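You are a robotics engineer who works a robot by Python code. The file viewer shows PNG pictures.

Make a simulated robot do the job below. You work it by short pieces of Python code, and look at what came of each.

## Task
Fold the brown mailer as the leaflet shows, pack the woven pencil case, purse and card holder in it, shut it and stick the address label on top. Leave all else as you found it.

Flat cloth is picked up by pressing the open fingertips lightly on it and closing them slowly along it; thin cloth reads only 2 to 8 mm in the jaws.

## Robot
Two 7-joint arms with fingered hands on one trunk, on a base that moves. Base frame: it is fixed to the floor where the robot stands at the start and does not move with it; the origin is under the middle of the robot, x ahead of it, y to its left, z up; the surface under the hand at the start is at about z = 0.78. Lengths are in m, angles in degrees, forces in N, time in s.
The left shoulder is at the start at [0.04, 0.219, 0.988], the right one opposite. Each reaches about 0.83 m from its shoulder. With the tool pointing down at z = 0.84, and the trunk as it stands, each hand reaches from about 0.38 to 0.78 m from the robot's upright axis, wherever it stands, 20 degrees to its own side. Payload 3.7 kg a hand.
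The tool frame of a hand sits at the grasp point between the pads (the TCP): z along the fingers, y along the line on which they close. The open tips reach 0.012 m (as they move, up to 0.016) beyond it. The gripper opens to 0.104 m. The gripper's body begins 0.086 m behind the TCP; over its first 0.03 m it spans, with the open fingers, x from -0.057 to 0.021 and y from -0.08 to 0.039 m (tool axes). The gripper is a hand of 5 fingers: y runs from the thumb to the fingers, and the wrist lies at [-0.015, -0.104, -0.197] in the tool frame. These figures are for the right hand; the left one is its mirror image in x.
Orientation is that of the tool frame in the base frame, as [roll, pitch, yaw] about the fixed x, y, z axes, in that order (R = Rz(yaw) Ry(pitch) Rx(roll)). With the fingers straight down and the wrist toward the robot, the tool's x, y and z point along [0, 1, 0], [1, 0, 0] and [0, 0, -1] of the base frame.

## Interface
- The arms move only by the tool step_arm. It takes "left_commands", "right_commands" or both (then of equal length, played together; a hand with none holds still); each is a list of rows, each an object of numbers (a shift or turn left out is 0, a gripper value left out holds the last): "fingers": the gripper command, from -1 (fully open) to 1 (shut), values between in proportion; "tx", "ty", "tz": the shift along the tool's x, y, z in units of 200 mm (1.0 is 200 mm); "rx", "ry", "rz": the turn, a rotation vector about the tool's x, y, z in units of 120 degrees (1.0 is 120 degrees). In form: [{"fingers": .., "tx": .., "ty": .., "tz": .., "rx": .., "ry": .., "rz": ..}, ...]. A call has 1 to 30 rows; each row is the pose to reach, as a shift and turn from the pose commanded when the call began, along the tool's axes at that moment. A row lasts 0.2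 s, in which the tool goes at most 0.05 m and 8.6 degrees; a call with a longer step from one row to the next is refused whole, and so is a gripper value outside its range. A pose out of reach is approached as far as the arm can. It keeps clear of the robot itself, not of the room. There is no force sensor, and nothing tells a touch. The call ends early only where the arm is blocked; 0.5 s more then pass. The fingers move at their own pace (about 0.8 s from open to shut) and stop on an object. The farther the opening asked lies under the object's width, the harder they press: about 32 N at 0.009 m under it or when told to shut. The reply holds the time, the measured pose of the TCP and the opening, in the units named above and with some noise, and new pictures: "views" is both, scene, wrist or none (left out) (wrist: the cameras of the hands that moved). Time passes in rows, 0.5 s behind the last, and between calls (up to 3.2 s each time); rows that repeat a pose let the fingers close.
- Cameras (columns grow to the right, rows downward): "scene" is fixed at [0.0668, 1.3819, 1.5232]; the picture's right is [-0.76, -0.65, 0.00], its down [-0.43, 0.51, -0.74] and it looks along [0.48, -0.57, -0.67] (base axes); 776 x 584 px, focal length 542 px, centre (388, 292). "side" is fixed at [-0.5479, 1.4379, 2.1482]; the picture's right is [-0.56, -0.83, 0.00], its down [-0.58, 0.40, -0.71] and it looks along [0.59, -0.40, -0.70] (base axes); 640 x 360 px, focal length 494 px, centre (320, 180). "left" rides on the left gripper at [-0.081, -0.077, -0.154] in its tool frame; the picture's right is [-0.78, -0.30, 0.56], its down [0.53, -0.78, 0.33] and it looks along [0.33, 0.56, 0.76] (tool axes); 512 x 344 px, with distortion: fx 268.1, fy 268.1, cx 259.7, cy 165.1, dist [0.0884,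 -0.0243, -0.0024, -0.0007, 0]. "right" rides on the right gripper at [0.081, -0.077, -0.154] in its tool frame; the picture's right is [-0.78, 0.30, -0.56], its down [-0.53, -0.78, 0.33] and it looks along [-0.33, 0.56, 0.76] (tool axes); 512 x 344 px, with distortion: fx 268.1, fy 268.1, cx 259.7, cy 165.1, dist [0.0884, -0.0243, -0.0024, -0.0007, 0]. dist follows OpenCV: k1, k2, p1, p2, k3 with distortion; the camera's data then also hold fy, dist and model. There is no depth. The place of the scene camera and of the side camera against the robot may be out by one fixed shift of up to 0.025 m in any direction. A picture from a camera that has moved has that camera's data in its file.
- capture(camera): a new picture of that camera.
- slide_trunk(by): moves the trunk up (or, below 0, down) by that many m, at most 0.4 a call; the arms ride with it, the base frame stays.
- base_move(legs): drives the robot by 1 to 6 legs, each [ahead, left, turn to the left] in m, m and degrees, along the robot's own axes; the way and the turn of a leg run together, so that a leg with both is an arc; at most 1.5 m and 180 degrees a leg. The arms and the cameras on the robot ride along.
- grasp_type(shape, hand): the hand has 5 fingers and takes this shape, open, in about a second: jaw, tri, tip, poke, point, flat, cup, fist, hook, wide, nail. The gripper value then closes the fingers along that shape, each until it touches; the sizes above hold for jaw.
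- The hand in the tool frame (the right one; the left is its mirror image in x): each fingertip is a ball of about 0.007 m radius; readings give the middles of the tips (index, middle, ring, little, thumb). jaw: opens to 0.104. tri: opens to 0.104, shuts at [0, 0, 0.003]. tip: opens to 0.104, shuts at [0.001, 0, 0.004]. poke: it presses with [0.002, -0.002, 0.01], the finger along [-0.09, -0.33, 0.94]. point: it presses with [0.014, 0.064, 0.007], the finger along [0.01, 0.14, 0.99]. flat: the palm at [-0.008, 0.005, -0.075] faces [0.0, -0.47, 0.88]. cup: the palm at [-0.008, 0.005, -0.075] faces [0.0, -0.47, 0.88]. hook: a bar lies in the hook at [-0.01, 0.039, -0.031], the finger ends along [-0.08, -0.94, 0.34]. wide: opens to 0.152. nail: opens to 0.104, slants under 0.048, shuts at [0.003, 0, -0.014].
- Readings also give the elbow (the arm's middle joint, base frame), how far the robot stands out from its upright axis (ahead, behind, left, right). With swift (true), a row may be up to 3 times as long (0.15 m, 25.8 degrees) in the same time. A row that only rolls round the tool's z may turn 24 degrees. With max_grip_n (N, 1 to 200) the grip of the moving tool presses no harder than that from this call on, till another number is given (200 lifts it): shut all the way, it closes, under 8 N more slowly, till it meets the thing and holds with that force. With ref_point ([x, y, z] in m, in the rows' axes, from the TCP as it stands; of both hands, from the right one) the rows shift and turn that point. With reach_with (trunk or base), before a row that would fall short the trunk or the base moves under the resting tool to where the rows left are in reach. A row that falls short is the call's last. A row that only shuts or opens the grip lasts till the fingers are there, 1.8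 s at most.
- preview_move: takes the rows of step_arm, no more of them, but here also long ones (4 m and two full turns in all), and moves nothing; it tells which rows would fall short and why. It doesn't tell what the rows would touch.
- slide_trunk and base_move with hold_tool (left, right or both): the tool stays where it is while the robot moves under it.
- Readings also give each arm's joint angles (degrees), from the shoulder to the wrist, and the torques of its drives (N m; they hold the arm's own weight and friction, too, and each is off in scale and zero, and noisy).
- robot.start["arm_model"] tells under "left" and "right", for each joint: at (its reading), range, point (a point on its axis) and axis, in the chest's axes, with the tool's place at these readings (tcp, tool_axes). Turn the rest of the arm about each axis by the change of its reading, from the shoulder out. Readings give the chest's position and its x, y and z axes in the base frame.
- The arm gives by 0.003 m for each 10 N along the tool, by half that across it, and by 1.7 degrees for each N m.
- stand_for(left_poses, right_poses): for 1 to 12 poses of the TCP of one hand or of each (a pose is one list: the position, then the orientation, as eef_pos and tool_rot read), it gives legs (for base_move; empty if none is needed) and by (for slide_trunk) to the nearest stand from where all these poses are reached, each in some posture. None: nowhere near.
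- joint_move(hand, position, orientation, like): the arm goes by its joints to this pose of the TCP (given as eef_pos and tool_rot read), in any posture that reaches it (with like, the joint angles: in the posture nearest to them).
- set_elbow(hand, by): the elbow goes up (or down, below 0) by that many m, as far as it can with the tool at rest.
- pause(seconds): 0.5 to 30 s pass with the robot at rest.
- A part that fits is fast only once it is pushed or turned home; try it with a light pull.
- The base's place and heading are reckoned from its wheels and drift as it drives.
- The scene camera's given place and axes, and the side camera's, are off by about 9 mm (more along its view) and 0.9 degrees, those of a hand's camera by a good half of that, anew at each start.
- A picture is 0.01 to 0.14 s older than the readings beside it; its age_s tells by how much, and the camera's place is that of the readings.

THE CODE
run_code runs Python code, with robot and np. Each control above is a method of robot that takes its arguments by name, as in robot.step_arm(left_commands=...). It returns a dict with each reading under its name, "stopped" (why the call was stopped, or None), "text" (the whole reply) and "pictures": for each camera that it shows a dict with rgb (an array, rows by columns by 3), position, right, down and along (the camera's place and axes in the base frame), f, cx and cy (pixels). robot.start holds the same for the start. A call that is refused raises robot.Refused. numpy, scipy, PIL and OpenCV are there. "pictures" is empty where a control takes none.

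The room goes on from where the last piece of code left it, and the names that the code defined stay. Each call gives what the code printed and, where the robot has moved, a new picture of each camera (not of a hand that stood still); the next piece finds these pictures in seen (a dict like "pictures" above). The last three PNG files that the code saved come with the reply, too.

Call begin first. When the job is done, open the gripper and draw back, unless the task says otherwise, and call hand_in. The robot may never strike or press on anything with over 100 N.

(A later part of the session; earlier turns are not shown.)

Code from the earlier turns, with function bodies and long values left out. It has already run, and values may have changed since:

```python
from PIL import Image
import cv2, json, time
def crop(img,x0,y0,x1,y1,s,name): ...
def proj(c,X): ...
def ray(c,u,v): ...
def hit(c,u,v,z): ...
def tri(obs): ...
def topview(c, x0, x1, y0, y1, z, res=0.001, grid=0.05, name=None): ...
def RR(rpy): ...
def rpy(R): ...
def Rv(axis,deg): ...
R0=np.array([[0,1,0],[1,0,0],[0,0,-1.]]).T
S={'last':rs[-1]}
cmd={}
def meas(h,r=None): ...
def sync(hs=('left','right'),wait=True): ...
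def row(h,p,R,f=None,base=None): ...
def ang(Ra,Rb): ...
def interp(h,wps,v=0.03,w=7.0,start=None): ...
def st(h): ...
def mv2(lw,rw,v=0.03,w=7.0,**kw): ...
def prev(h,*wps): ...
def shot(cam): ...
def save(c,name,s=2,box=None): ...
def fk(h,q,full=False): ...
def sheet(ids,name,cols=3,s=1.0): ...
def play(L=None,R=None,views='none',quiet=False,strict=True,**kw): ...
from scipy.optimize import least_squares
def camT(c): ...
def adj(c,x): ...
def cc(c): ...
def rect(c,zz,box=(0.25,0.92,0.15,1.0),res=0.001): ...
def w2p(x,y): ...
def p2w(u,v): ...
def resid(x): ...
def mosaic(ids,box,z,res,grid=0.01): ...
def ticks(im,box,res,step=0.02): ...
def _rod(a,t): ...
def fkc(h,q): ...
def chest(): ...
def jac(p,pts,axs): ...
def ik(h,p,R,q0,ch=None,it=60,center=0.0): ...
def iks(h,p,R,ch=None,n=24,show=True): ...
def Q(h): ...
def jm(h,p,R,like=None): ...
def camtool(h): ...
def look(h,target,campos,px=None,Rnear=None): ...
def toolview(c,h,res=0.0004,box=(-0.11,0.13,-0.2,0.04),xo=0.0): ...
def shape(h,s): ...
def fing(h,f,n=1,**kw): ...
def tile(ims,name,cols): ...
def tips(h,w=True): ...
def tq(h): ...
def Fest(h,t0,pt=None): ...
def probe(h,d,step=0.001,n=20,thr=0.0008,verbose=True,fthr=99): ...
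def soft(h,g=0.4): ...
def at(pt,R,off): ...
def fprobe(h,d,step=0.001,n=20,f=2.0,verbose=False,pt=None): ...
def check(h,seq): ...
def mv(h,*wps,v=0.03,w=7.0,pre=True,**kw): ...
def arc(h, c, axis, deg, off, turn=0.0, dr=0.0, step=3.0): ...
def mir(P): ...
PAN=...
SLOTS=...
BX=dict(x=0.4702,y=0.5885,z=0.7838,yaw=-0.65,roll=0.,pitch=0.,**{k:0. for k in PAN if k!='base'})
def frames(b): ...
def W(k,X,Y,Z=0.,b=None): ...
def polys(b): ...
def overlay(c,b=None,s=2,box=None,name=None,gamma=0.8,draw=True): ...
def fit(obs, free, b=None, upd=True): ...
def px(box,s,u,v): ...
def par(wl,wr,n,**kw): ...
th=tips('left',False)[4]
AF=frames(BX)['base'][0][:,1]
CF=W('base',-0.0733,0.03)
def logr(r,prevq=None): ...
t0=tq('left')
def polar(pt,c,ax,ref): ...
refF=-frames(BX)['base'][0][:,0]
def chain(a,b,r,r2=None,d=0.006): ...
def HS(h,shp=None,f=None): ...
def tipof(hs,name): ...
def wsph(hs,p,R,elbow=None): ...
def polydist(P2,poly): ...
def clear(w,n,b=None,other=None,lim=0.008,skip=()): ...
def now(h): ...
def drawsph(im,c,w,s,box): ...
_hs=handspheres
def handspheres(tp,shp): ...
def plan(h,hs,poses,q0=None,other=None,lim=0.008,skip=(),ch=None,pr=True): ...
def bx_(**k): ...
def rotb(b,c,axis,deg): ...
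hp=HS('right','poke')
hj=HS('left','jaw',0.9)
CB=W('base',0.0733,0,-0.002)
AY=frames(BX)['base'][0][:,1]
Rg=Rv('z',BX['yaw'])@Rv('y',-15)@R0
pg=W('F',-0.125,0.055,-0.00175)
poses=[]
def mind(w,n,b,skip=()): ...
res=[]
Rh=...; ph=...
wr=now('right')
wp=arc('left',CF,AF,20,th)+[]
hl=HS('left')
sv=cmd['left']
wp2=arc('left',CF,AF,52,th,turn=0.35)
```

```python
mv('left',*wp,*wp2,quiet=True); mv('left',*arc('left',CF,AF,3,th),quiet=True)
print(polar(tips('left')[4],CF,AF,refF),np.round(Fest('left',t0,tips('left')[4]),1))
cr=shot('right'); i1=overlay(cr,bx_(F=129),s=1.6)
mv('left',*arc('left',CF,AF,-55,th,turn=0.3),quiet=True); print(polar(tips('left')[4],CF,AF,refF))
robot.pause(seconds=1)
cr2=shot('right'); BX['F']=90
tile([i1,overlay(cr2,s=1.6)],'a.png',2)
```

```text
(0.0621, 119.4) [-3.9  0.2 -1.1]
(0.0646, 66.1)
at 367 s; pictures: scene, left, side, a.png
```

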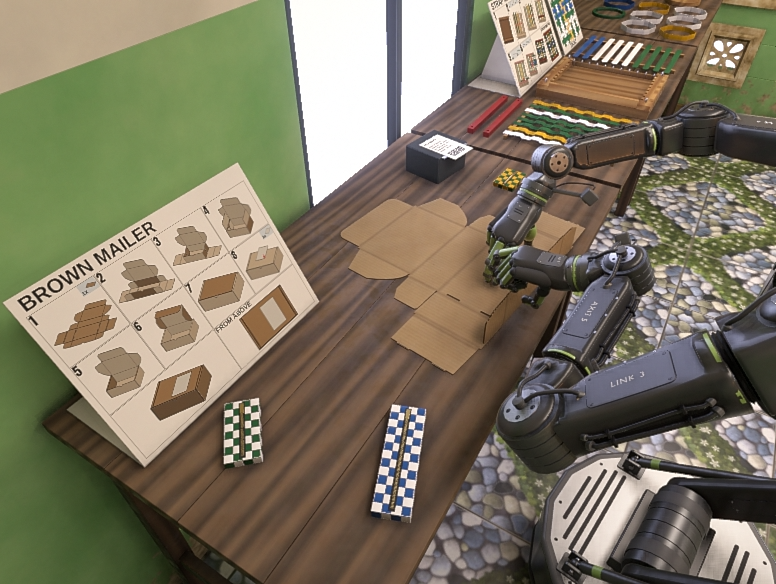

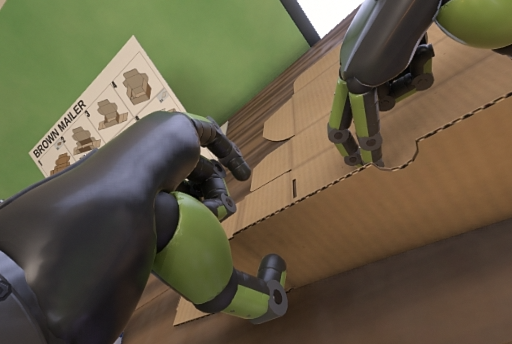

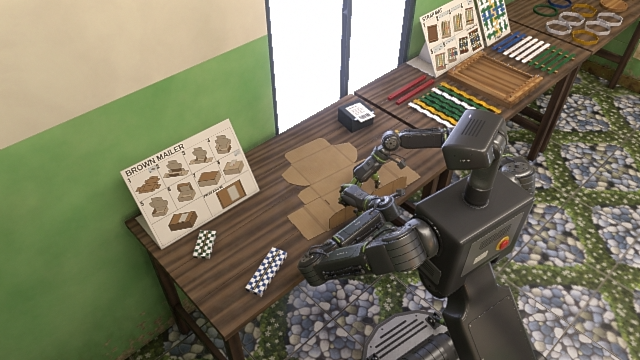

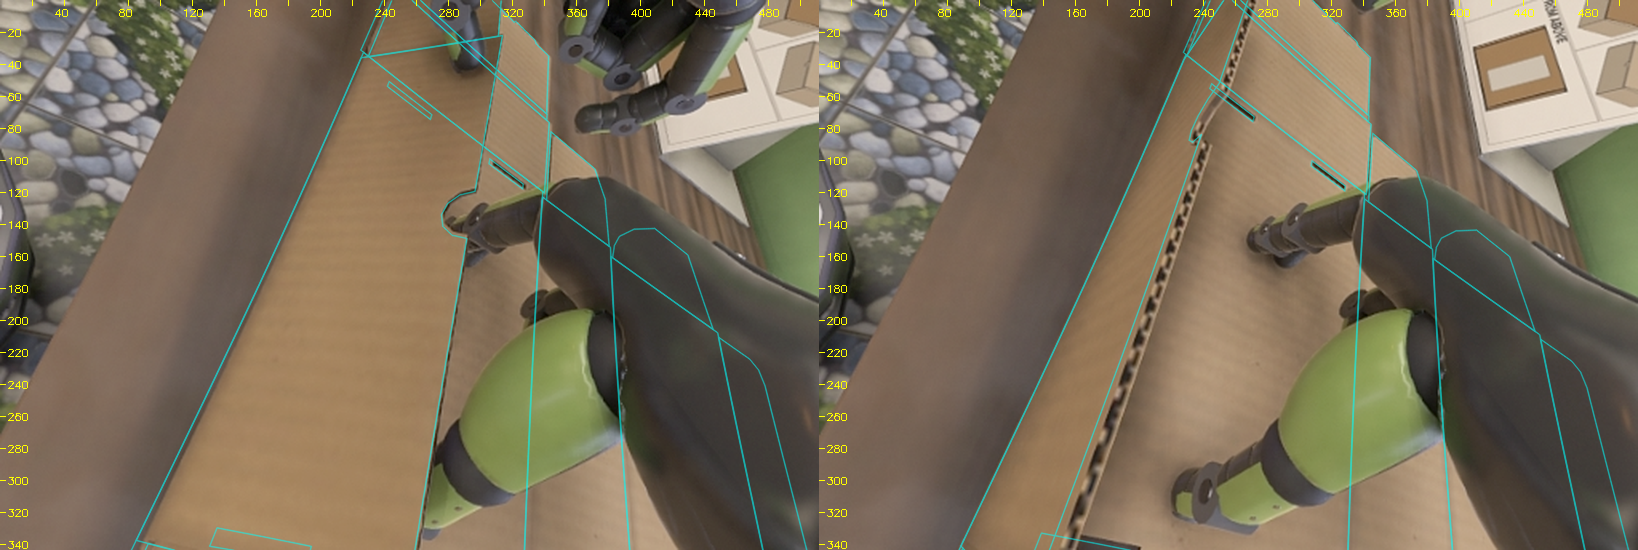

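```python
HZ=-0.0017; BX['F']=92
mv('left',(cmd['left'][0]+[-0.005,0.02,0.07],None),([0.40,0.80,0.97],Rv('y',-5)@R0),v=0.03)
mv('right',(cmd['right'][0]+[0,0,0.09],None),([0.42,0.40,0.97],Rv('z',15)@R0),v=0.03)
sync(); A=[shot('left'),shot('right')]
r=robot.base_move(legs=[[0.07,0,0]]); S['last']=r; robot.pause(seconds=1); sync(); print(S['last']['robot x, y, heading'],S['last']['chest position'],S['last']['stands out'])
mv2([([0.42,0.80,0.97],R0)],[([0.42,0.40,0.97],Rv('z',15)@R0)])
sync(); cl=shot('left');cr=shot('right')
tile([overlay(A[0],s=1.6),overlay(A[1],s=1.6),overlay(cl,s=1.6),overlay(cr,s=1.6)],'a.png',2)
```

```text
left pos [0.3983 0.8056 0.9683] rot [174.9  -0.1  89.9] err mm [-1.7  5.6 -1.7] deg 0.2 w 0.057 q [54, 49, -40, 128, 45, -99, 53]
right pos [0.421  0.3999 0.9687] rot [179.8  -0.2 104.7] err mm [ 1.  -0.1 -1.3] deg 0.4 w 0.1023 q [94, 58, -88, 117, 68, -68, 49]
[0.0008, 0.5949, -0.5] [0.002, 0.5944, 1.1275] [0.57, 0.365, 0.528, 0.542]
left pos [0.4201 0.7991 0.9699] rot [179.9  -0.2  89.9] err mm [ 0.1 -0.9 -0.1] deg 0.2 w 0.057 q [56, 51, -40, 134, 52, -105, 60]
right pos [0.4206 0.4008 0.9701] rot [179.9  -0.1 104.9] err mm [0.6 0.8 0.1] deg 0.2 w 0.1023 q [95, 64, -86, 132, 67, -72, 56]
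at 379 s; pictures: scene, right, left, side, a.png
```

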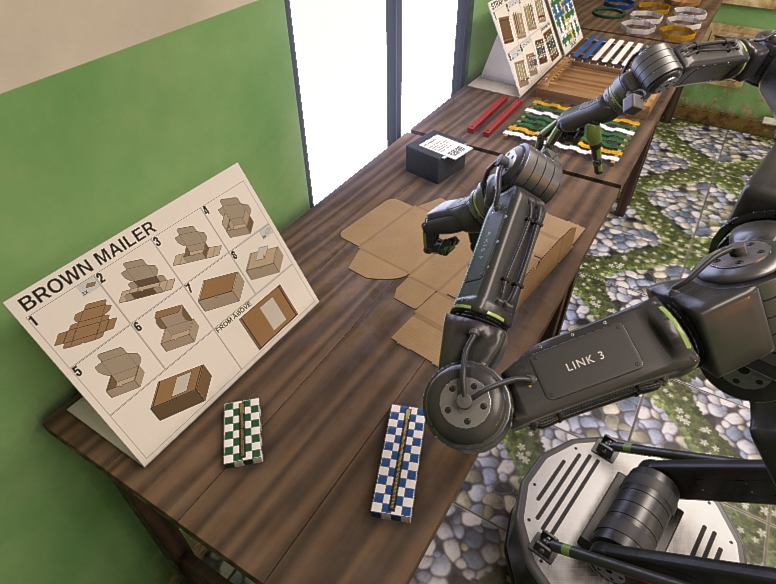

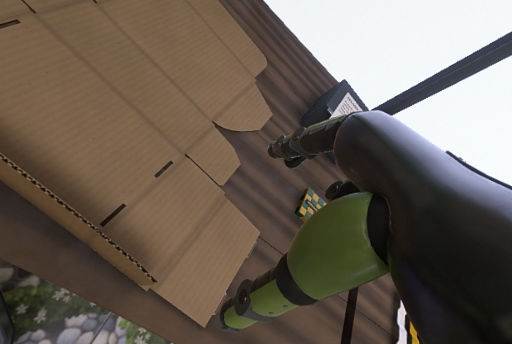

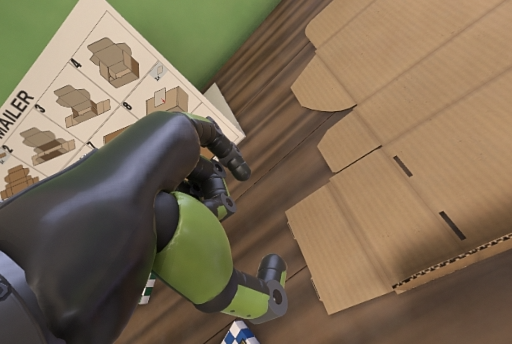

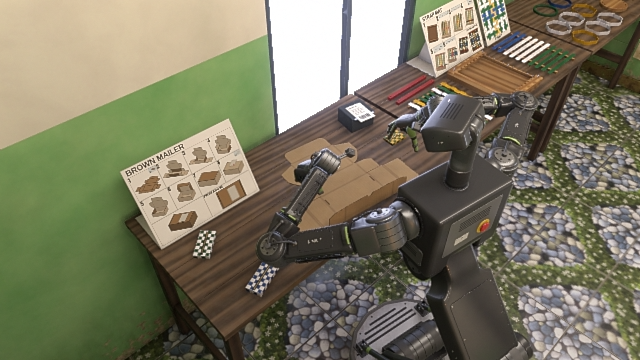

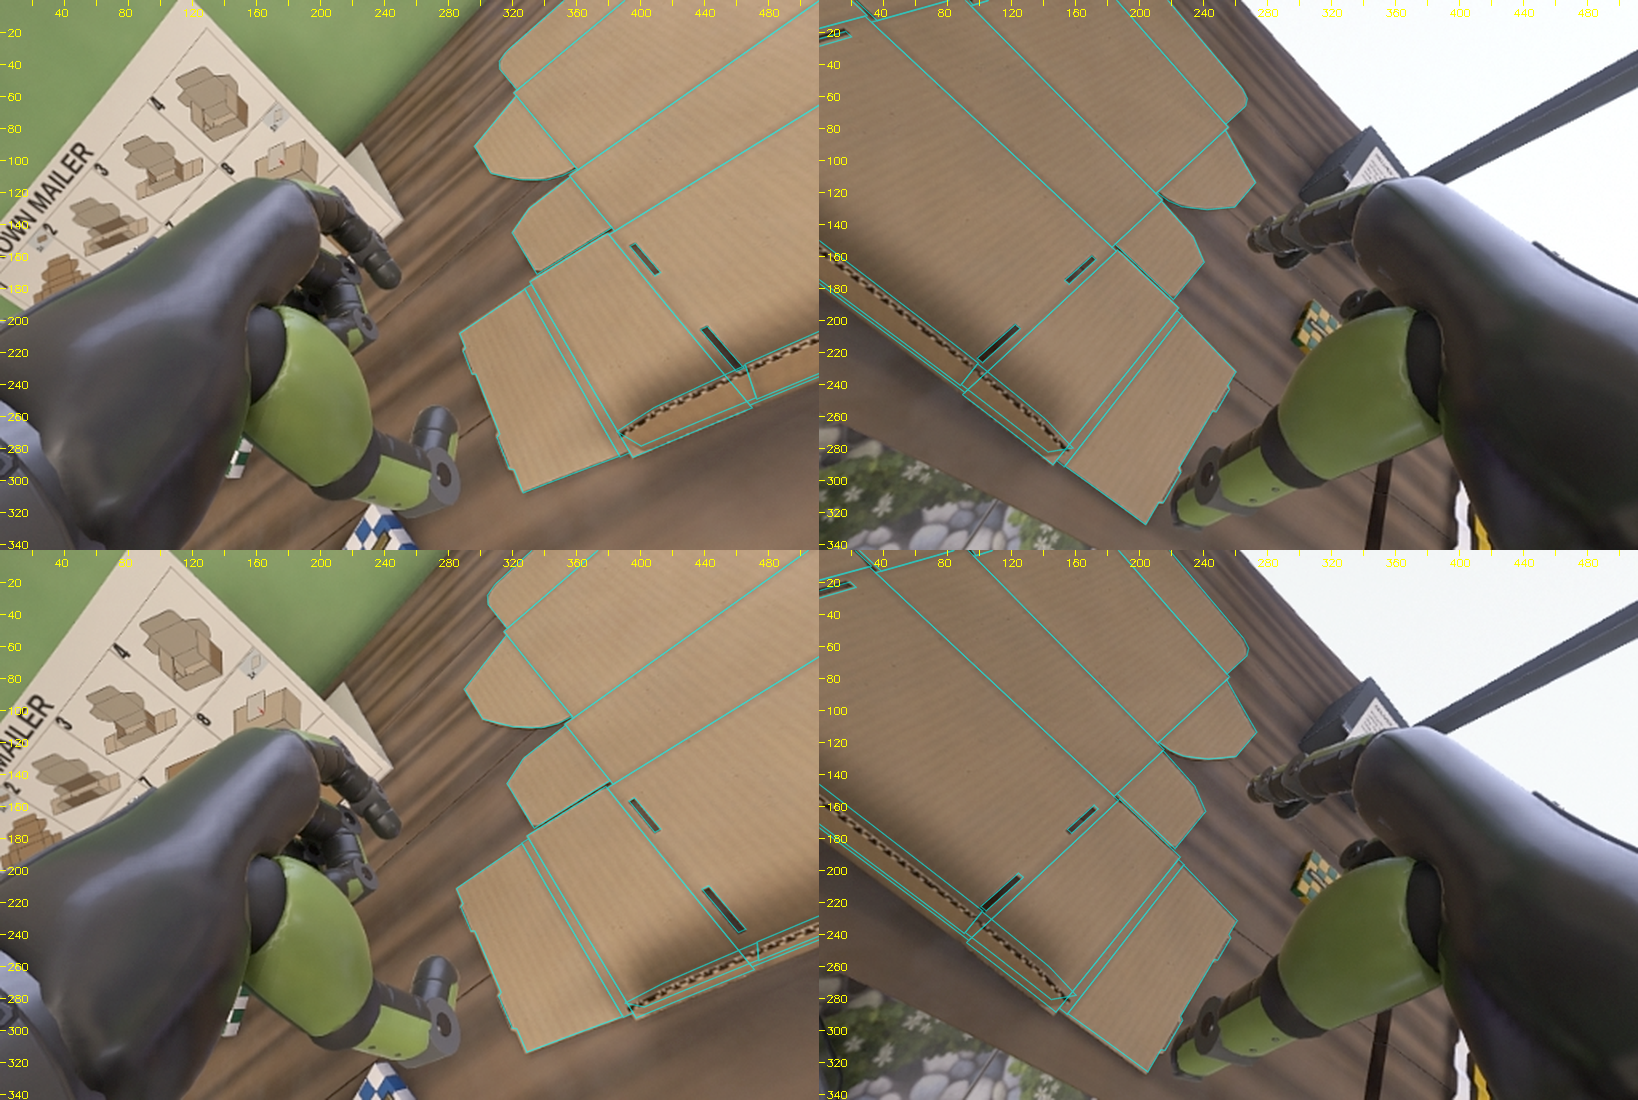

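```python
BX['F']=90.5
Rg=Rv('z',BX['yaw']-0)@Rv('y',-10)@R0; pg=W('F',-0.125,0.06,-0.00175)
poses=[]
for a in(0,15,30,42):
    b=rotb(BX,CB,AY,a); b['B']=a; poses.append((CB+Rv(AY,a)@(pg-CB),Rv(AY,a*0.85)@Rg,b))
res=[]
for yaw in(60,80,100):
  for lean in(10,20,30):
    for pit in(-25,-10,5):
      for Y in(-0.05,):
        Rh=Rv('y',lean)@Rv('z',yaw)@Rv('y',pit)@R0; ph=at(W('B',0.098,Y,0.007),Rh,tipof(hp,'indexT'))
        q,e,m,pts=ik('right',ph,Rh,Q('right'),center=0.3)
        if e>0.002: continue
        w=wsph(hp,ph,Rh,pts[3]); d=min(mind(*w,p[2],skip=('indexT','index3','index2')) for p in poses[2:])
        res.append((d,round(m),yaw,lean,pit,Y,round(q[3])))
for r in sorted(res,key=lambda r:-r[0][0])[:6]: print(r)
plan('left',hj,poses,skip=('F',));
print(prev('left',([0.37,0.66,0.90],Rg),*[p[:2] for p in poses]))
```

```text
((23, 'B:ring2'), 39, 80, 20, -10, -0.05, 46)
((23, 'B:middle1'), 32, 100, 10, 5, -0.05, 39)
((22, 'B:middle1'), 49, 60, 20, -10, -0.05, 67)
((21, 'B:middle1'), 41, 80, 10, 5, -0.05, 56)
((20, 'eFR:arm'), 30, 100, 10, -10, -0.05, 35)
((19, 'B:middle1'), 46, 60, 10, 5, -0.05, 68)
0 [0.364 0.644 0.834] ik ok m7 [60, 28, -92, 136, 13, -108, 97] {'eFL:little2': 6, 'eFL:littleT': 4, 'eFL:little3': 5}
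1 [0.382 0.645 0.87 ] ik ok m14 [92, 28, -104, 130, 50, -89, 108] {'eFL:little2': 6, 'eFL:littleT': 4, 'eFL:little3': 4}
2 [0.41  0.645 0.9  ] ik ok m27 [97, 30, -100, 117, 71, -82, 92] {'eFL:little2': 5, 'eFL:littleT': 4, 'eFL:little3': 4}
3 [0.436 0.646 0.918] ik ok m34 [99, 27, -98, 103, 86, -81, 78] {'eFL:little2': 5, 'eFL:littleT': 3, 'eFL:little3': 4}
every row is in reach
left fingertips at the last pose, as now bent (base frame): [[0.472, 0.647, 0.909], [0.454, 0.655, 0.962], [0.454, 0.672, 0.971], [0.456, 0.684, 0.978], [0.407, 0.646, 0.942]]
at 379 s; pictures: scene, side
```

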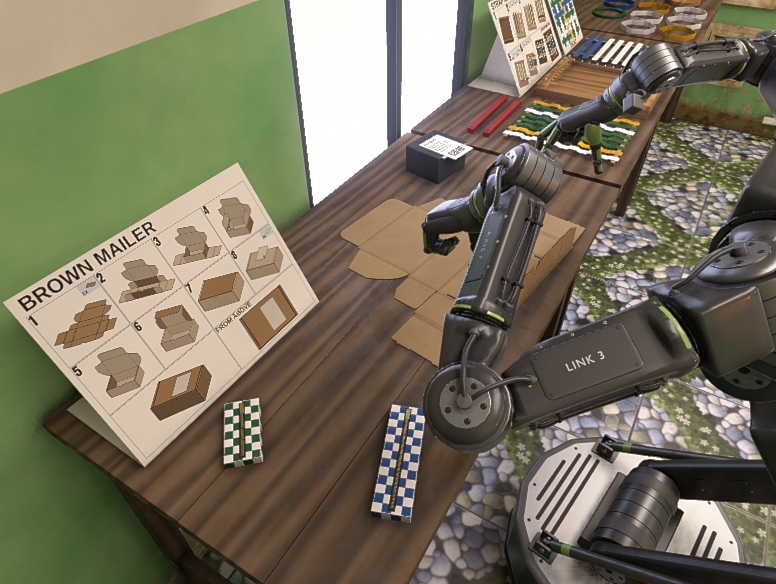

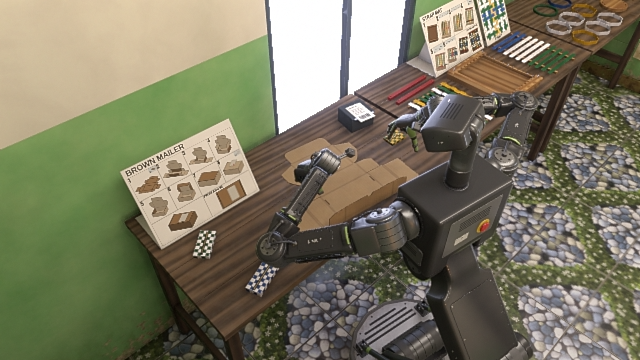

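```python
shape('right','poke'); shape('left','jaw'); fing('left',0.0,1)
hp=HS('right'); pk=tipof(hp,'indexT')
Rh=Rv('y',15)@Rv('z',75)@Rv('y',-3)@R0; ph=at(W('B',0.098,-0.045,0.007),Rh,pk)
Rg=Rv('z',BX['yaw'])@R0; pg=W('F',-0.125,0.045,-0.00175)
mv('right',([0.48,0.48,0.92],Rv('z',45)@R0),(ph+[0,0,0.04],Rh),v=0.035); soft('right'); mv('right',(ph+[0,0,0.007],Rh),v=0.015,quiet=True); soft('right')
fprobe('right',[0,0,-1],step=0.0015,n=20,f=17,pt=0); print(tips('right')[0],W('B',0.098,-0.045,0.007))
mv('left',([0.385,0.70,0.90],Rg),(pg+[0,0,0.05],Rg),v=0.03); soft('left'); mv('left',(pg,Rg),v=0.015); 
fing('left',0.7,2); fing('left',1,2,max_grip_n=14); print(S['last']['left_grip_width'],tips('left'))
```

```text
right pos [0.5384 0.5412 0.8306] rot [-178.9  -14.5  164.6] err mm [-1.5  0.  -2.2] deg 0.2 w 0.0001 q [75, 23, -83, 61, 112, -66, -42]
right touch [1.4, 1.4, 3.0, 5.0, 7.6, 10.3, 13.4, 13.9, 16.3, 20.7] F [ 0.5 -1.8 20.7]
[0.5392 0.5423 0.7919] [0.5375 0.5436 0.7908]
left pos [0.3639 0.6294 0.8838] rot [-179.8    0.2   91.5] err mm [-0.5  0.1  0. ] deg 0.3 w 0.0517 q [76, 25, -88, 133, 42, -106, 103]
left pos [0.3661 0.6281 0.8334] rot [-179.8    0.1   91.5] err mm [ 1.7 -1.2 -0.4] deg 0.2 w 0.0517 q [72, 25, -95, 130, 34, -101, 104]
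0.0 [[0.3699 0.6227 0.83  ]
 [0.3711 0.6398 0.8317]
 [0.3689 0.6549 0.8333]
 [0.3694 0.6707 0.8444]
 [0.3572 0.6283 0.8305]]
at 401 s; pictures: scene, right, left, side
```

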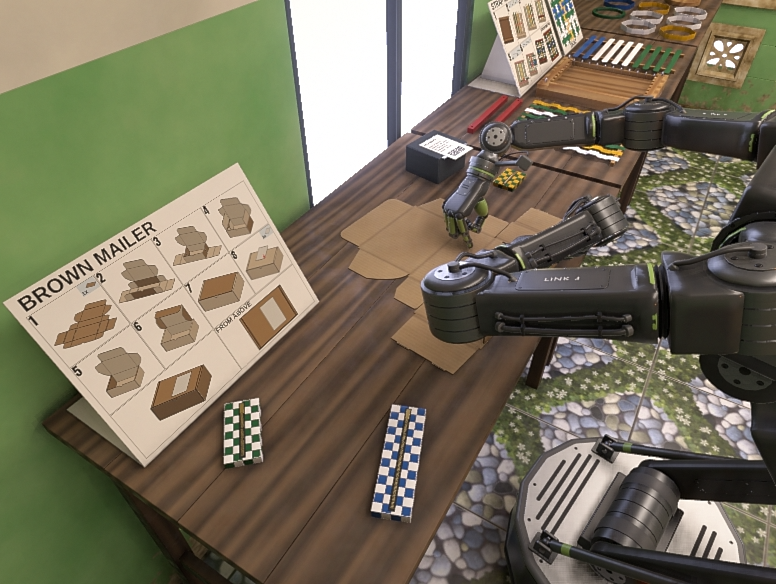

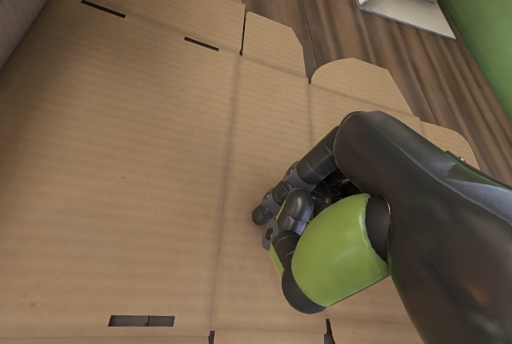

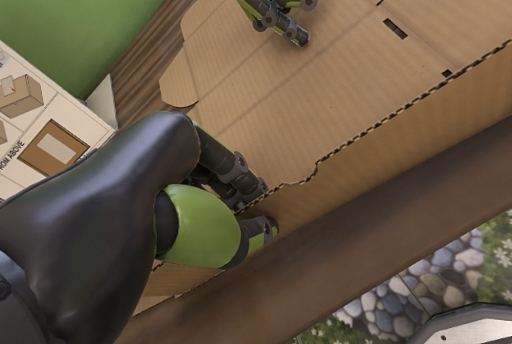

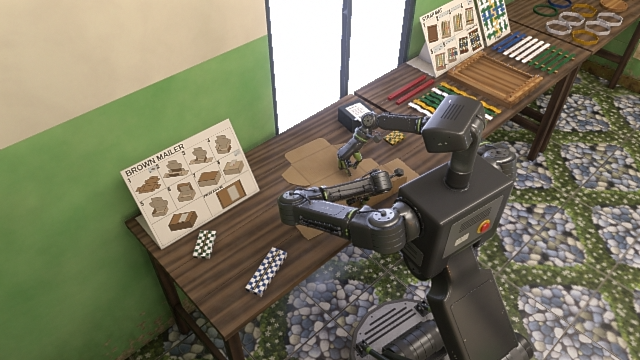

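```python
z3=np.zeros(3); t0=tq('left')
mv('left',*arc('left',CB,AY,22,z3,turn=1.0,step=2.5)); print(np.round(Fest('left',t0),1), tips('right')[0])
b=rotb(BX,CB,AY,22); b['B']=22
cl=shot('left');cr=shot('right'); tile([overlay(cl,b,s=1.6),overlay(cr,b,s=1.6)],'a.png',2)
```

```text
left pos [0.3948 0.6299 0.8848] rot [-157.9    0.2   91.2] err mm [ 0.3 -0.1  0. ] deg 0.3 w 0.0 q [78, 26, -80, 113, 66, -97, 85]
[ 0.7  1.1 -5.4] [0.5398 0.5421 0.7905]
at 403 s; pictures: scene, left, side, a.png
```

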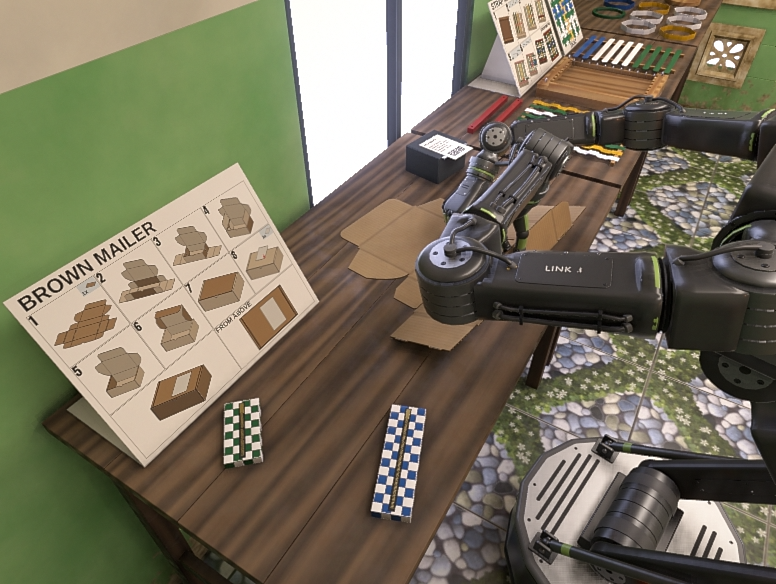

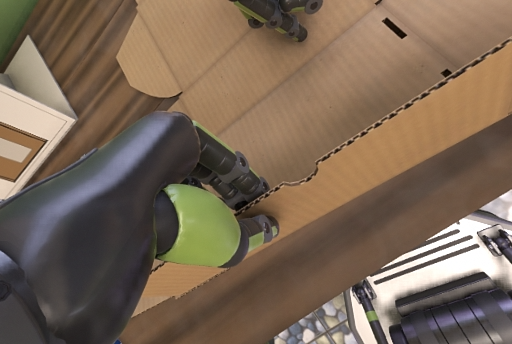

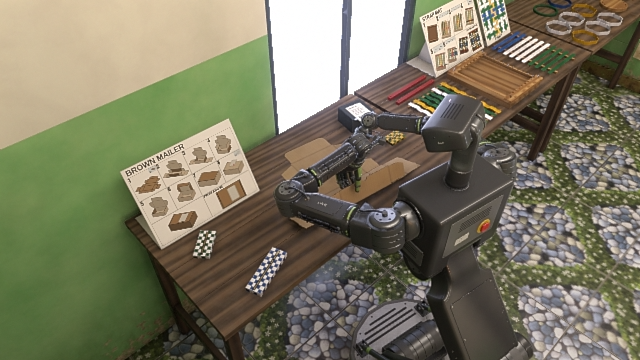

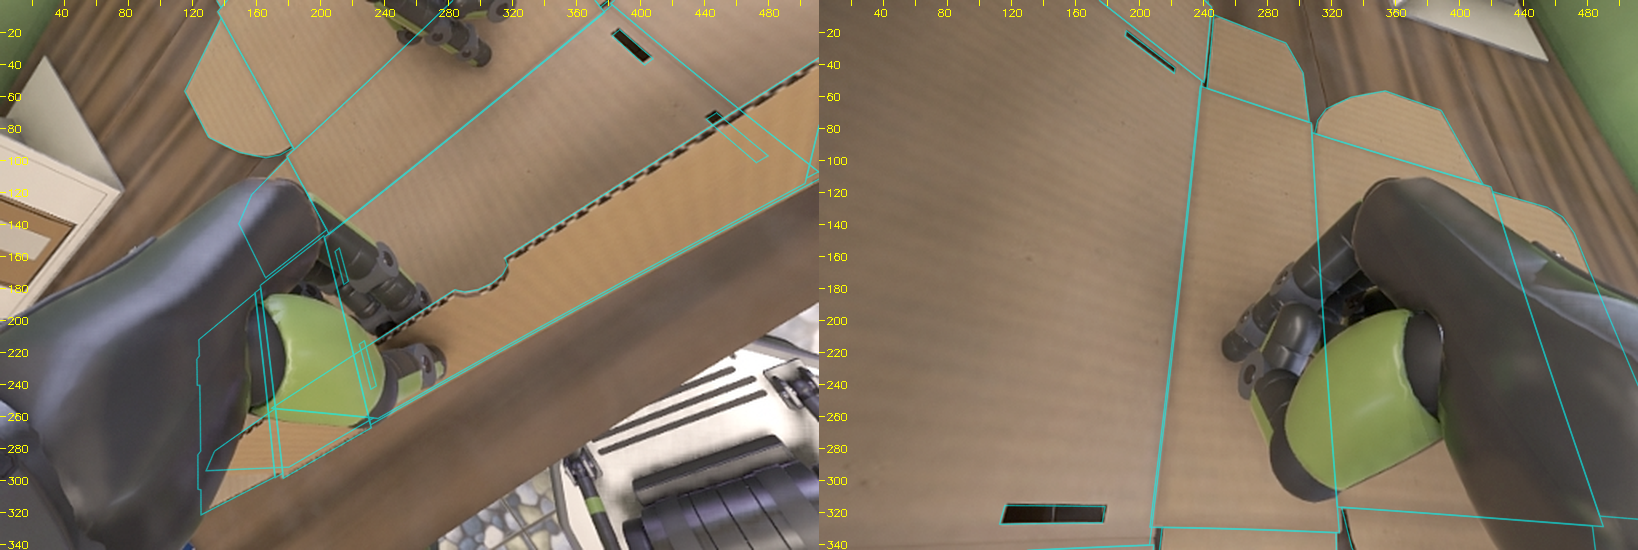

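```python
wr=now('right'); hl=HS('left'); p,R=cmd['left']; ps=[]
for a in(40,46,52,58,64):
    b=rotb(BX,CB,AY,a); b['B']=a; ps.append((CB+Rv(AY,a-22)@(p-CB),Rv(AY,(a-22)*0.8)@R,b)); print(a,clear(*wr,b=b,lim=0.02,skip=('B','table','lid')))
plan('left',hl,ps,other=wr,skip=('F',));
```

```text
40 {'base:indexT': 20}
46 {'base:indexT': 20, 'F:cam': 17, 'eFR:cam': 18}
52 {'base:indexT': 19, 'F:cam': 11, 'eFR:cam': 12}
58 {'base:indexT': 19, 'F:cam': 16, 'eFR:cam': 16, 'eFR:arm': 14}
64 {'base:indexT': 19, 'F:cam': 17, 'eFR:cam': 14, 'eFR:wrist': 19, 'eFR:arm': 7}
0 [0.432 0.631 0.916] ik ok m31 [97, 22, -98, 92, 96, -84, 70] {}
1 [0.446 0.631 0.923] ik ok m29 [97, 20, -99, 83, 102, -86, 64] {}
2 [0.462 0.632 0.929] ik ok m25 [97, 16, -99, 73, 106, -90, 57] {}
3 [0.477 0.632 0.933] ik ok m21 [96, 12, -100, 61, 110, -94, 50] {}
4 [0.493 0.633 0.936] ik ok m15 [95, 6, -101, 46, 113, -100, 42] {}
at 403 s; pictures: none, as the robot has not moved
```

```python
mv('left',*arc('left',CB,AY,38,z3,turn=0.9,step=2.5)); print(np.round(Fest('left',t0),1), tips('right')[0])
b=rotb(BX,CB,AY,60); b['B']=60
cs=shot('scene'); i1=overlay(cs,b,s=2.5,box=(320,100,640,400))
mv('left',*arc('left',CB,AY,-25,z3,turn=0.9,step=2.5),quiet=True)
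b=rotb(BX,CB,AY,35); b['B']=35
p,R=cmd['right']; way=[(p+[0.005,0,0.03],R),(p+[0.02,-0.10,0.10],R),([0.52,0.30,0.99],Rv('z',40)@R0)]
plan('right',HS('right'),[(a[0],a[1],b) for a in interp('right',way,v=0.04)],other=now('left'),lim=0.012)
Image.fromarray(i1).save('a.png')
```

```text
left pos [0.4813 0.633  0.935 ] rot [-123.8    0.4   91.5] err mm [-1.2  0.8  0.6] deg 0.4 w 0.0 q [87, 8, -82, 51, 97, -107, 47]
[-2.   1.5 -4.2] [0.5404 0.542  0.7904]
0 [0.545 0.541 0.812] ik ok m42 [67, 19, -69, 56, 100, -71, -44] {}
1 [0.548 0.516 0.829] ik ok m40 [68, 22, -65, 57, 99, -75, -44] {}
2 [0.552 0.491 0.847] ik ok m37 [69, 24, -64, 57, 101, -78, -46] {}
3 [0.556 0.466 0.864] ik ok m35 [71, 27, -65, 56, 103, -80, -47] {}
4 [0.56  0.441 0.882] ik ok m32 [74, 29, -66, 55, 105, -83, -49] {}
5 [0.553 0.418 0.9  ] ik ok m36 [74, 36, -65, 65, 104, -79, -41] {}
6 [0.546 0.394 0.918] ik ok m39 [74, 42, -65, 73, 102, -76, -34] {}
7 [0.54  0.371 0.936] ik ok m41 [75, 48, -65, 80, 100, -74, -28] {}
8 [0.533 0.347 0.954] ik ok m43 [76, 54, -65, 86, 98, -72, -22] {}
9 [0.527 0.324 0.972] ik ok m44 [78, 59, -65, 91, 96, -71, -16] {}
10 [0.52 0.3  0.99] ik ok m45 [80, 63, -65, 95, 93, -70, -10] {}
at 410 s; pictures: scene, left, side, a.png
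```

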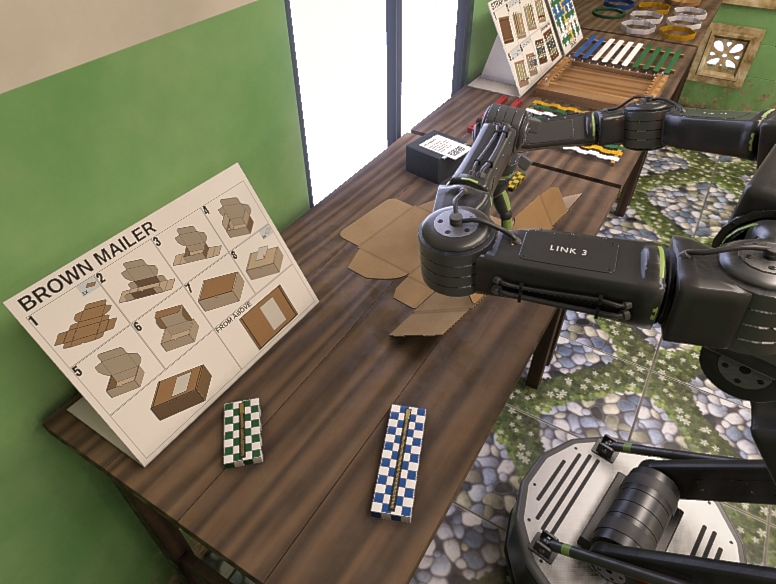

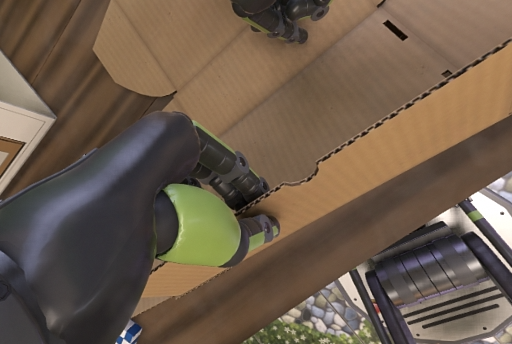

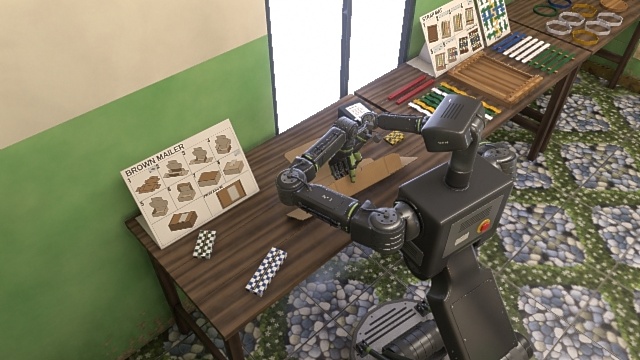

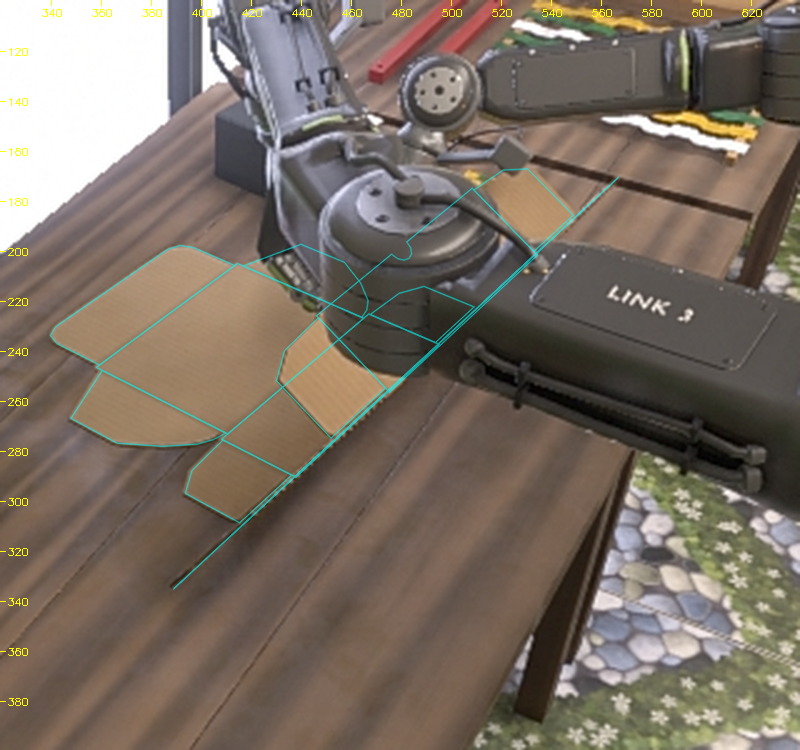

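```python
mv('right',*way,v=0.03)
mv('left',*arc('left',CB,AY,-35,z3,turn=33.7/35,step=2.5)); print(np.round(Fest('left',t0),1))
BX['B']=30
cl=shot('left');cr=shot('right');cs=shot('scene'); tile([overlay(cl,s=1.6),overlay(cr,s=1.6)],'a.png',2); overlay(cs,s=2.5,box=(320,100,640,400),name='b.png');
```

```text
right pos [0.52   0.2985 0.9919] rot [179.8   0.1 129.8] err mm [ 0.  -1.5  1.9] deg 0.3 w 0.0001 q [90, 65, -79, 96, 98, -64, -11]
left pos [0.3679 0.6285 0.8339] rot [179.9  -0.1  91.2] err mm [ 3.5 -0.8  0.1] deg 0.3 w 0.0 q [80, 24, -102, 130, 37, -97, 110]
[ 1.9 -0.8  2.2]
at 417 s; pictures: scene, right, left, side, a.png, b.png
```

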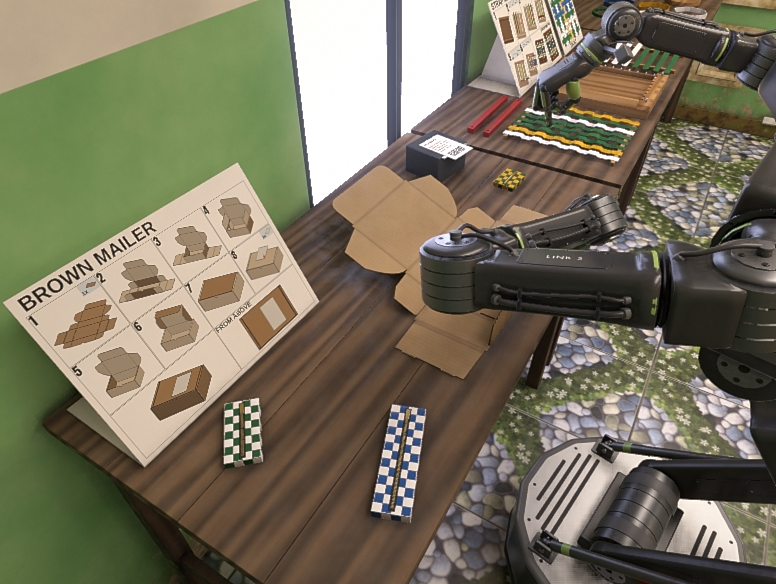

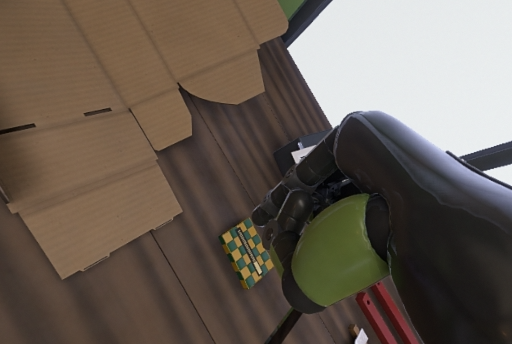

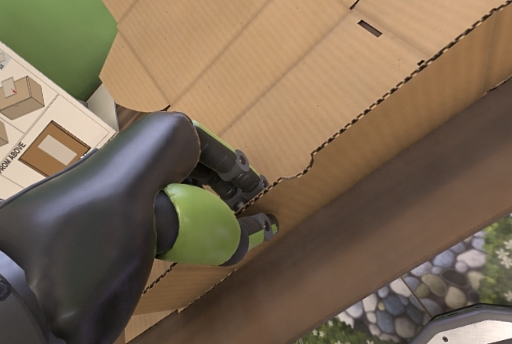

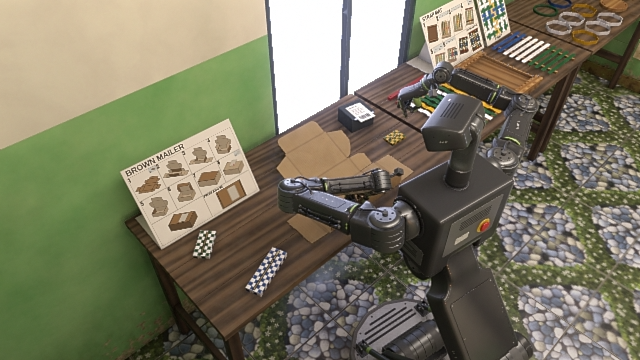

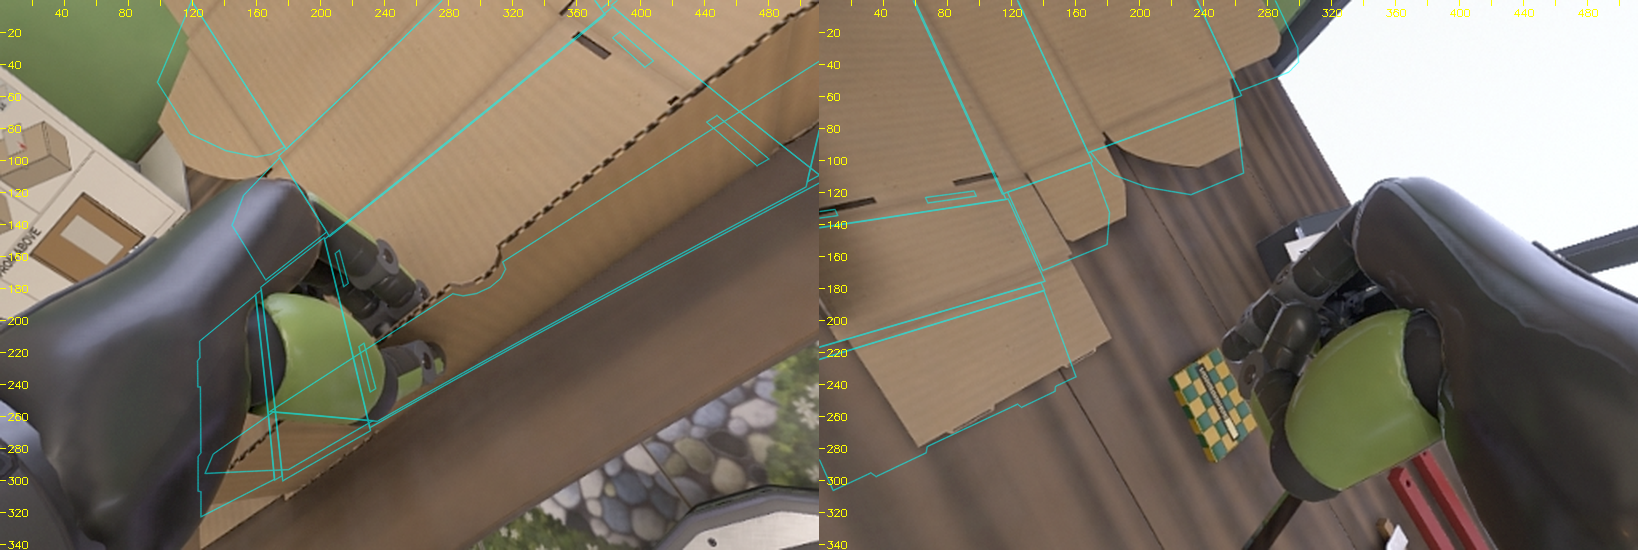

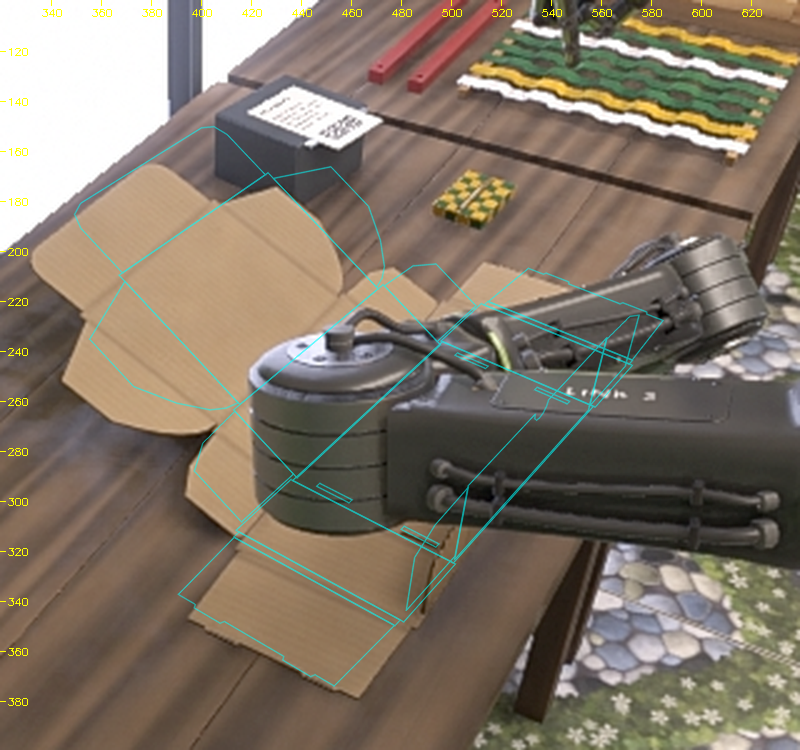

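```python
from scipy.ndimage import map_coordinates
TH=0.0035
def hinge_edges():
    E={}
    for k,(par,hp_,ax,poly) in PAN.items():
        P2=np.array(poly); pts=[];nrm=[]
        area=np.sum(P2[:,0]*np.roll(P2[:,1],-1)-np.roll(P2[:,0],-1)*P2[:,1])
        for a,e in zip(P2,np.roll(P2,-1,0)):
            L=np.linalg.norm(e-a); d=(e-a)/L; nn=np.array([d[1],-d[0]])*np.sign(area)
            m=max(1,int(L/0.006))
            for s in (np.arange(m)+0.5)/m:
                q=a+(e-a)*s; t=(q+nn*0.001)[None]
                rel=[j for j in PAN if j!=k and (PAN[j][0]==k or j==par)]
                if L<0.005 or any(polydist(t,PAN[j][3])[0]<1e-6 for j in rel): continue
                pts.append(q);nrm.append(nn)
        if k=='base':
            for sl in SLOTS:
                sl=np.array(sl); c0_=sl.mean(0)
                for a,e in zip(sl,np.roll(sl,-1,0)):
                    for s in((0.2,0.4,0.6,0.8) if np.linalg.norm(e-a)>0.01 else (0.5,0.5)):
                        q=a+(e-a)*s; nn=c0_-(a+e)/2; pts.append(q); nrm.append(nn/np.linalg.norm(nn))
        if pts: E[k]=(np.array(pts),np.array(nrm))
    return E
EDG=hinge_edges()
_shot=shot
def shot(cam):
    c=_shot(cam); ws=[]
    for h in('left','right'):
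        w,n=now(h); el=np.array(S['last'][h+'_elbow']); sh=fk(h,Q(h),True)[2][1]
        if h==cam: w=w[n!='cam']
        ws+= [w,np.array(chain(el,sh,0.07))]
    c0,_=chest(); ws.append(np.array([(*(c0+[-0.03,0,dz]),0.17) for dz in(-0.3,-0.15,0)]+[(*(c0+[0,0,0.25]),0.13)]))
    c['occ']=np.vstack(ws); return c
def visible(c,X,T,own):
    o=np.array(c['position']); d=X-o; L=np.linalg.norm(d,axis=1); u=d/L[:,None]; vis=np.ones(len(X),bool)
    for k in PAN:
        if k==own: continue
        R,t=T[k]; ol=(o-t)@R; ul=u@R; s=(-TH/2-ol[2])/(ul[:,2]+1e-12); m=(s>0)&(s<L-0.006)
        if m.any(): vis[m]&=polydist(ol[:2]+ul[m,:2]*s[m,None],PAN[k][3])>0.003
    if 'occ' in c:
        w=c['occ']; e=w[:,:3]-o; s=u@e.T; d2=(e*e).sum(1)[None]-s*s
        vis&=~((s>0.02)&(s<L[:,None]+w[:,3])&(d2<(w[:,3]+0.004)**2)).any(1)
    return vis
def afit(cs,free,b=None,radii=(10,6,4,3,2.5),upd=True,panels=None,pr=True):
    b=dict(b or BX); C=[cc(c) for c in cs]; G=[cv2.GaussianBlur(np.log(c['rgb'].astype(np.float32)+15),(0,0),0.7) for c in C]
    sc_=np.array([0.001 if k in('x','y','z') else 0.5 for k in free]); b0=dict(b)
    for rad in radii:
        T=frames(b); M=[]
        for c,g in zip(C,G):
            H,Wd=g.shape[:2]; rr_=rad*(0.6 if c['cam'] in('scene','side') else 1); rr_=max(rr_,2)
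            for k,(pts,nr) in EDG.items():
                if panels and k not in panels: continue
                R,t=T[k]; ol=(np.array(c['position'])-t)@R; zf=0 if ol[2]>0 else -TH
                Pl=np.c_[pts,np.full(len(pts),zf)]; X=Pl@R.T+t
                ok=((X-c['position'])@c['along']>0.05)&visible(c,X,T,k)&(abs(ol[2])/np.linalg.norm(X-c['position'],axis=1)>0.12)
                if not ok.any(): continue
                Pl=Pl[ok];X=X[ok];n3=np.c_[nr[ok],np.zeros(ok.sum())]@R.T; t3=np.cross(R[:,2],n3)
                uv=proj(c,X); tg=proj(c,X+t3*0.001)-uv; tg/=np.linalg.norm(tg,axis=1)[:,None]+1e-9; nn=np.c_[tg[:,1],-tg[:,0]]; nn*=np.sign(((proj(c,X+n3*0.001)-uv)*nn).sum(1))[:,None]
                ok=(uv[:,0]>3)&(uv[:,0]<Wd-4)&(uv[:,1]>3)&(uv[:,1]<H-4)
                if not ok.any(): continue
                Pl,uv,nn,tg=Pl[ok],uv[ok],nn[ok],tg[ok]; ss=np.arange(-rr_-1,rr_+1.01,0.25); pr_=0
                for tt in(-2,0,2):
                    q=uv[:,None]+nn[:,None]*ss[None,:,None]+tg[:,None]*tt; pr_=pr_+np.stack([map_coordinates(g[...,j],[q[...,1],q[...,0]],order=1,mode='nearest') for j in range(3)],-1)/3
                gr=np.linalg.norm(pr_[:,8:]-pr_[:,:-8],axis=-1); s2=ss[4:-4]
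                tan=pr_[:,:-8]; ist=np.exp(-((tan[...,0]-tan[...,2]-0.52)/0.3)**2)
                sco=np.minimum(gr,0.6)*(0.3+ist)*np.exp(-(s2/(1.6*rr_))**2)+0.1*gr; j=sco.argmax(1); mg=gr[np.arange(len(j)),j]
                ok=(mg>0.13)&(j>0)&(j<len(s2)-1)
                if ok.any(): M.append((c,k,Pl[ok],uv[ok]+nn[ok]*s2[j[ok],None],nn[ok]))
        def f(x):
            bb=dict(b); bb.update({k:b[k]+v*s for k,v,s in zip(free,x,sc_)}); T=frames(bb)
            return np.concatenate([((proj(c,Pl@T[k][0].T+T[k][1])-uv)*nn).sum(1) for c,k,Pl,uv,nn in M]+[np.array([(bb[k]-b0[k])/s for k,s in zip(free,sc_)])*0.02])
        s=least_squares(f,np.zeros(len(free)),loss='cauchy',f_scale=max(0.8,rad/4),diff_step=None,max_nfev=15)
        b.update({k:float(b[k]+v*q) for k,v,q in zip(free,s.x,sc_)})
    if pr:
        cnt={}
        for c,k,Pl,_,_ in M: cnt[k]=cnt.get(k,0)+len(Pl)
        print({k:round(b[k],4 if k in('x','y','z') else 1) for k in free},'med %.2f'%np.median(abs(s.fun)),'n',cnt)
    if upd: BX.update(b)
    return b
def shots(names=('left','right','scene')): return [shot(n) for n in names]
def show(cs,b=None,sbox=(320,100,640,400),draw=True):
    ims=[overlay(c,b,s=1.5,draw=draw) for c in cs if c['cam'] in('left','right')]
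    for c in cs:
        if c['cam']=='scene': ims.append(overlay(c,b,s=516/(sbox[3]-sbox[1])+1e-6,box=sbox,draw=draw)[:516])
    Image.fromarray(np.hstack(ims)).save('a.png')
cs=shots(); BX.update(yaw=8,x=0.444,y=0.594,B=25,lid=-1)
afit(cs,['x','y','yaw','B','lid','F'],radii=(14,10,6,4,3,2.5)); show(cs)
```

```text
{'x': 0.4472, 'y': 0.5943, 'yaw': 7.6, 'B': 22.9, 'lid': 1.1, 'F': 90.2} med 0.25 n {'base': 36, 'F': 28, 'B': 3, 'lid': 8, 'tuck': 75, 'eFL': 25, 'wL': 55, 'oL': 17, 'sL': 3, 'iL': 55, 'eFR': 4, 'eBR': 45, 'oR': 18, 'wR': 64, 'sR': 2, 'iR': 50, 'eBL': 13}
at 417 s; pictures: none, as the robot has not moved
```

```python
import os; print(os.getcwd(), os.path.getmtime('a.png'), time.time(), Image.open('a.png').size)
Image.open('a.png').save('d.png')
```

```text
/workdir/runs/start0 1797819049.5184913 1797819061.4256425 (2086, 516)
at 417 s; pictures: none, as the robot has not moved
```

```python
def show(cs,b=None,sbox=(320,100,640,400),draw=True,name='a.png'):
    ims=[overlay(c,b,s=1.25,draw=draw) for c in cs if c['cam'] in('left','right')]
    for c in cs:
        if c['cam']=='scene': ims.append(overlay(c,b,s=430/(sbox[3]-sbox[1])+1e-6,box=sbox,draw=draw)[:430])
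    im=np.hstack(ims); Image.fromarray(im[:,:1900]).save(name)
show(cs)
```

```text
at 417 s; pictures: a.png
```

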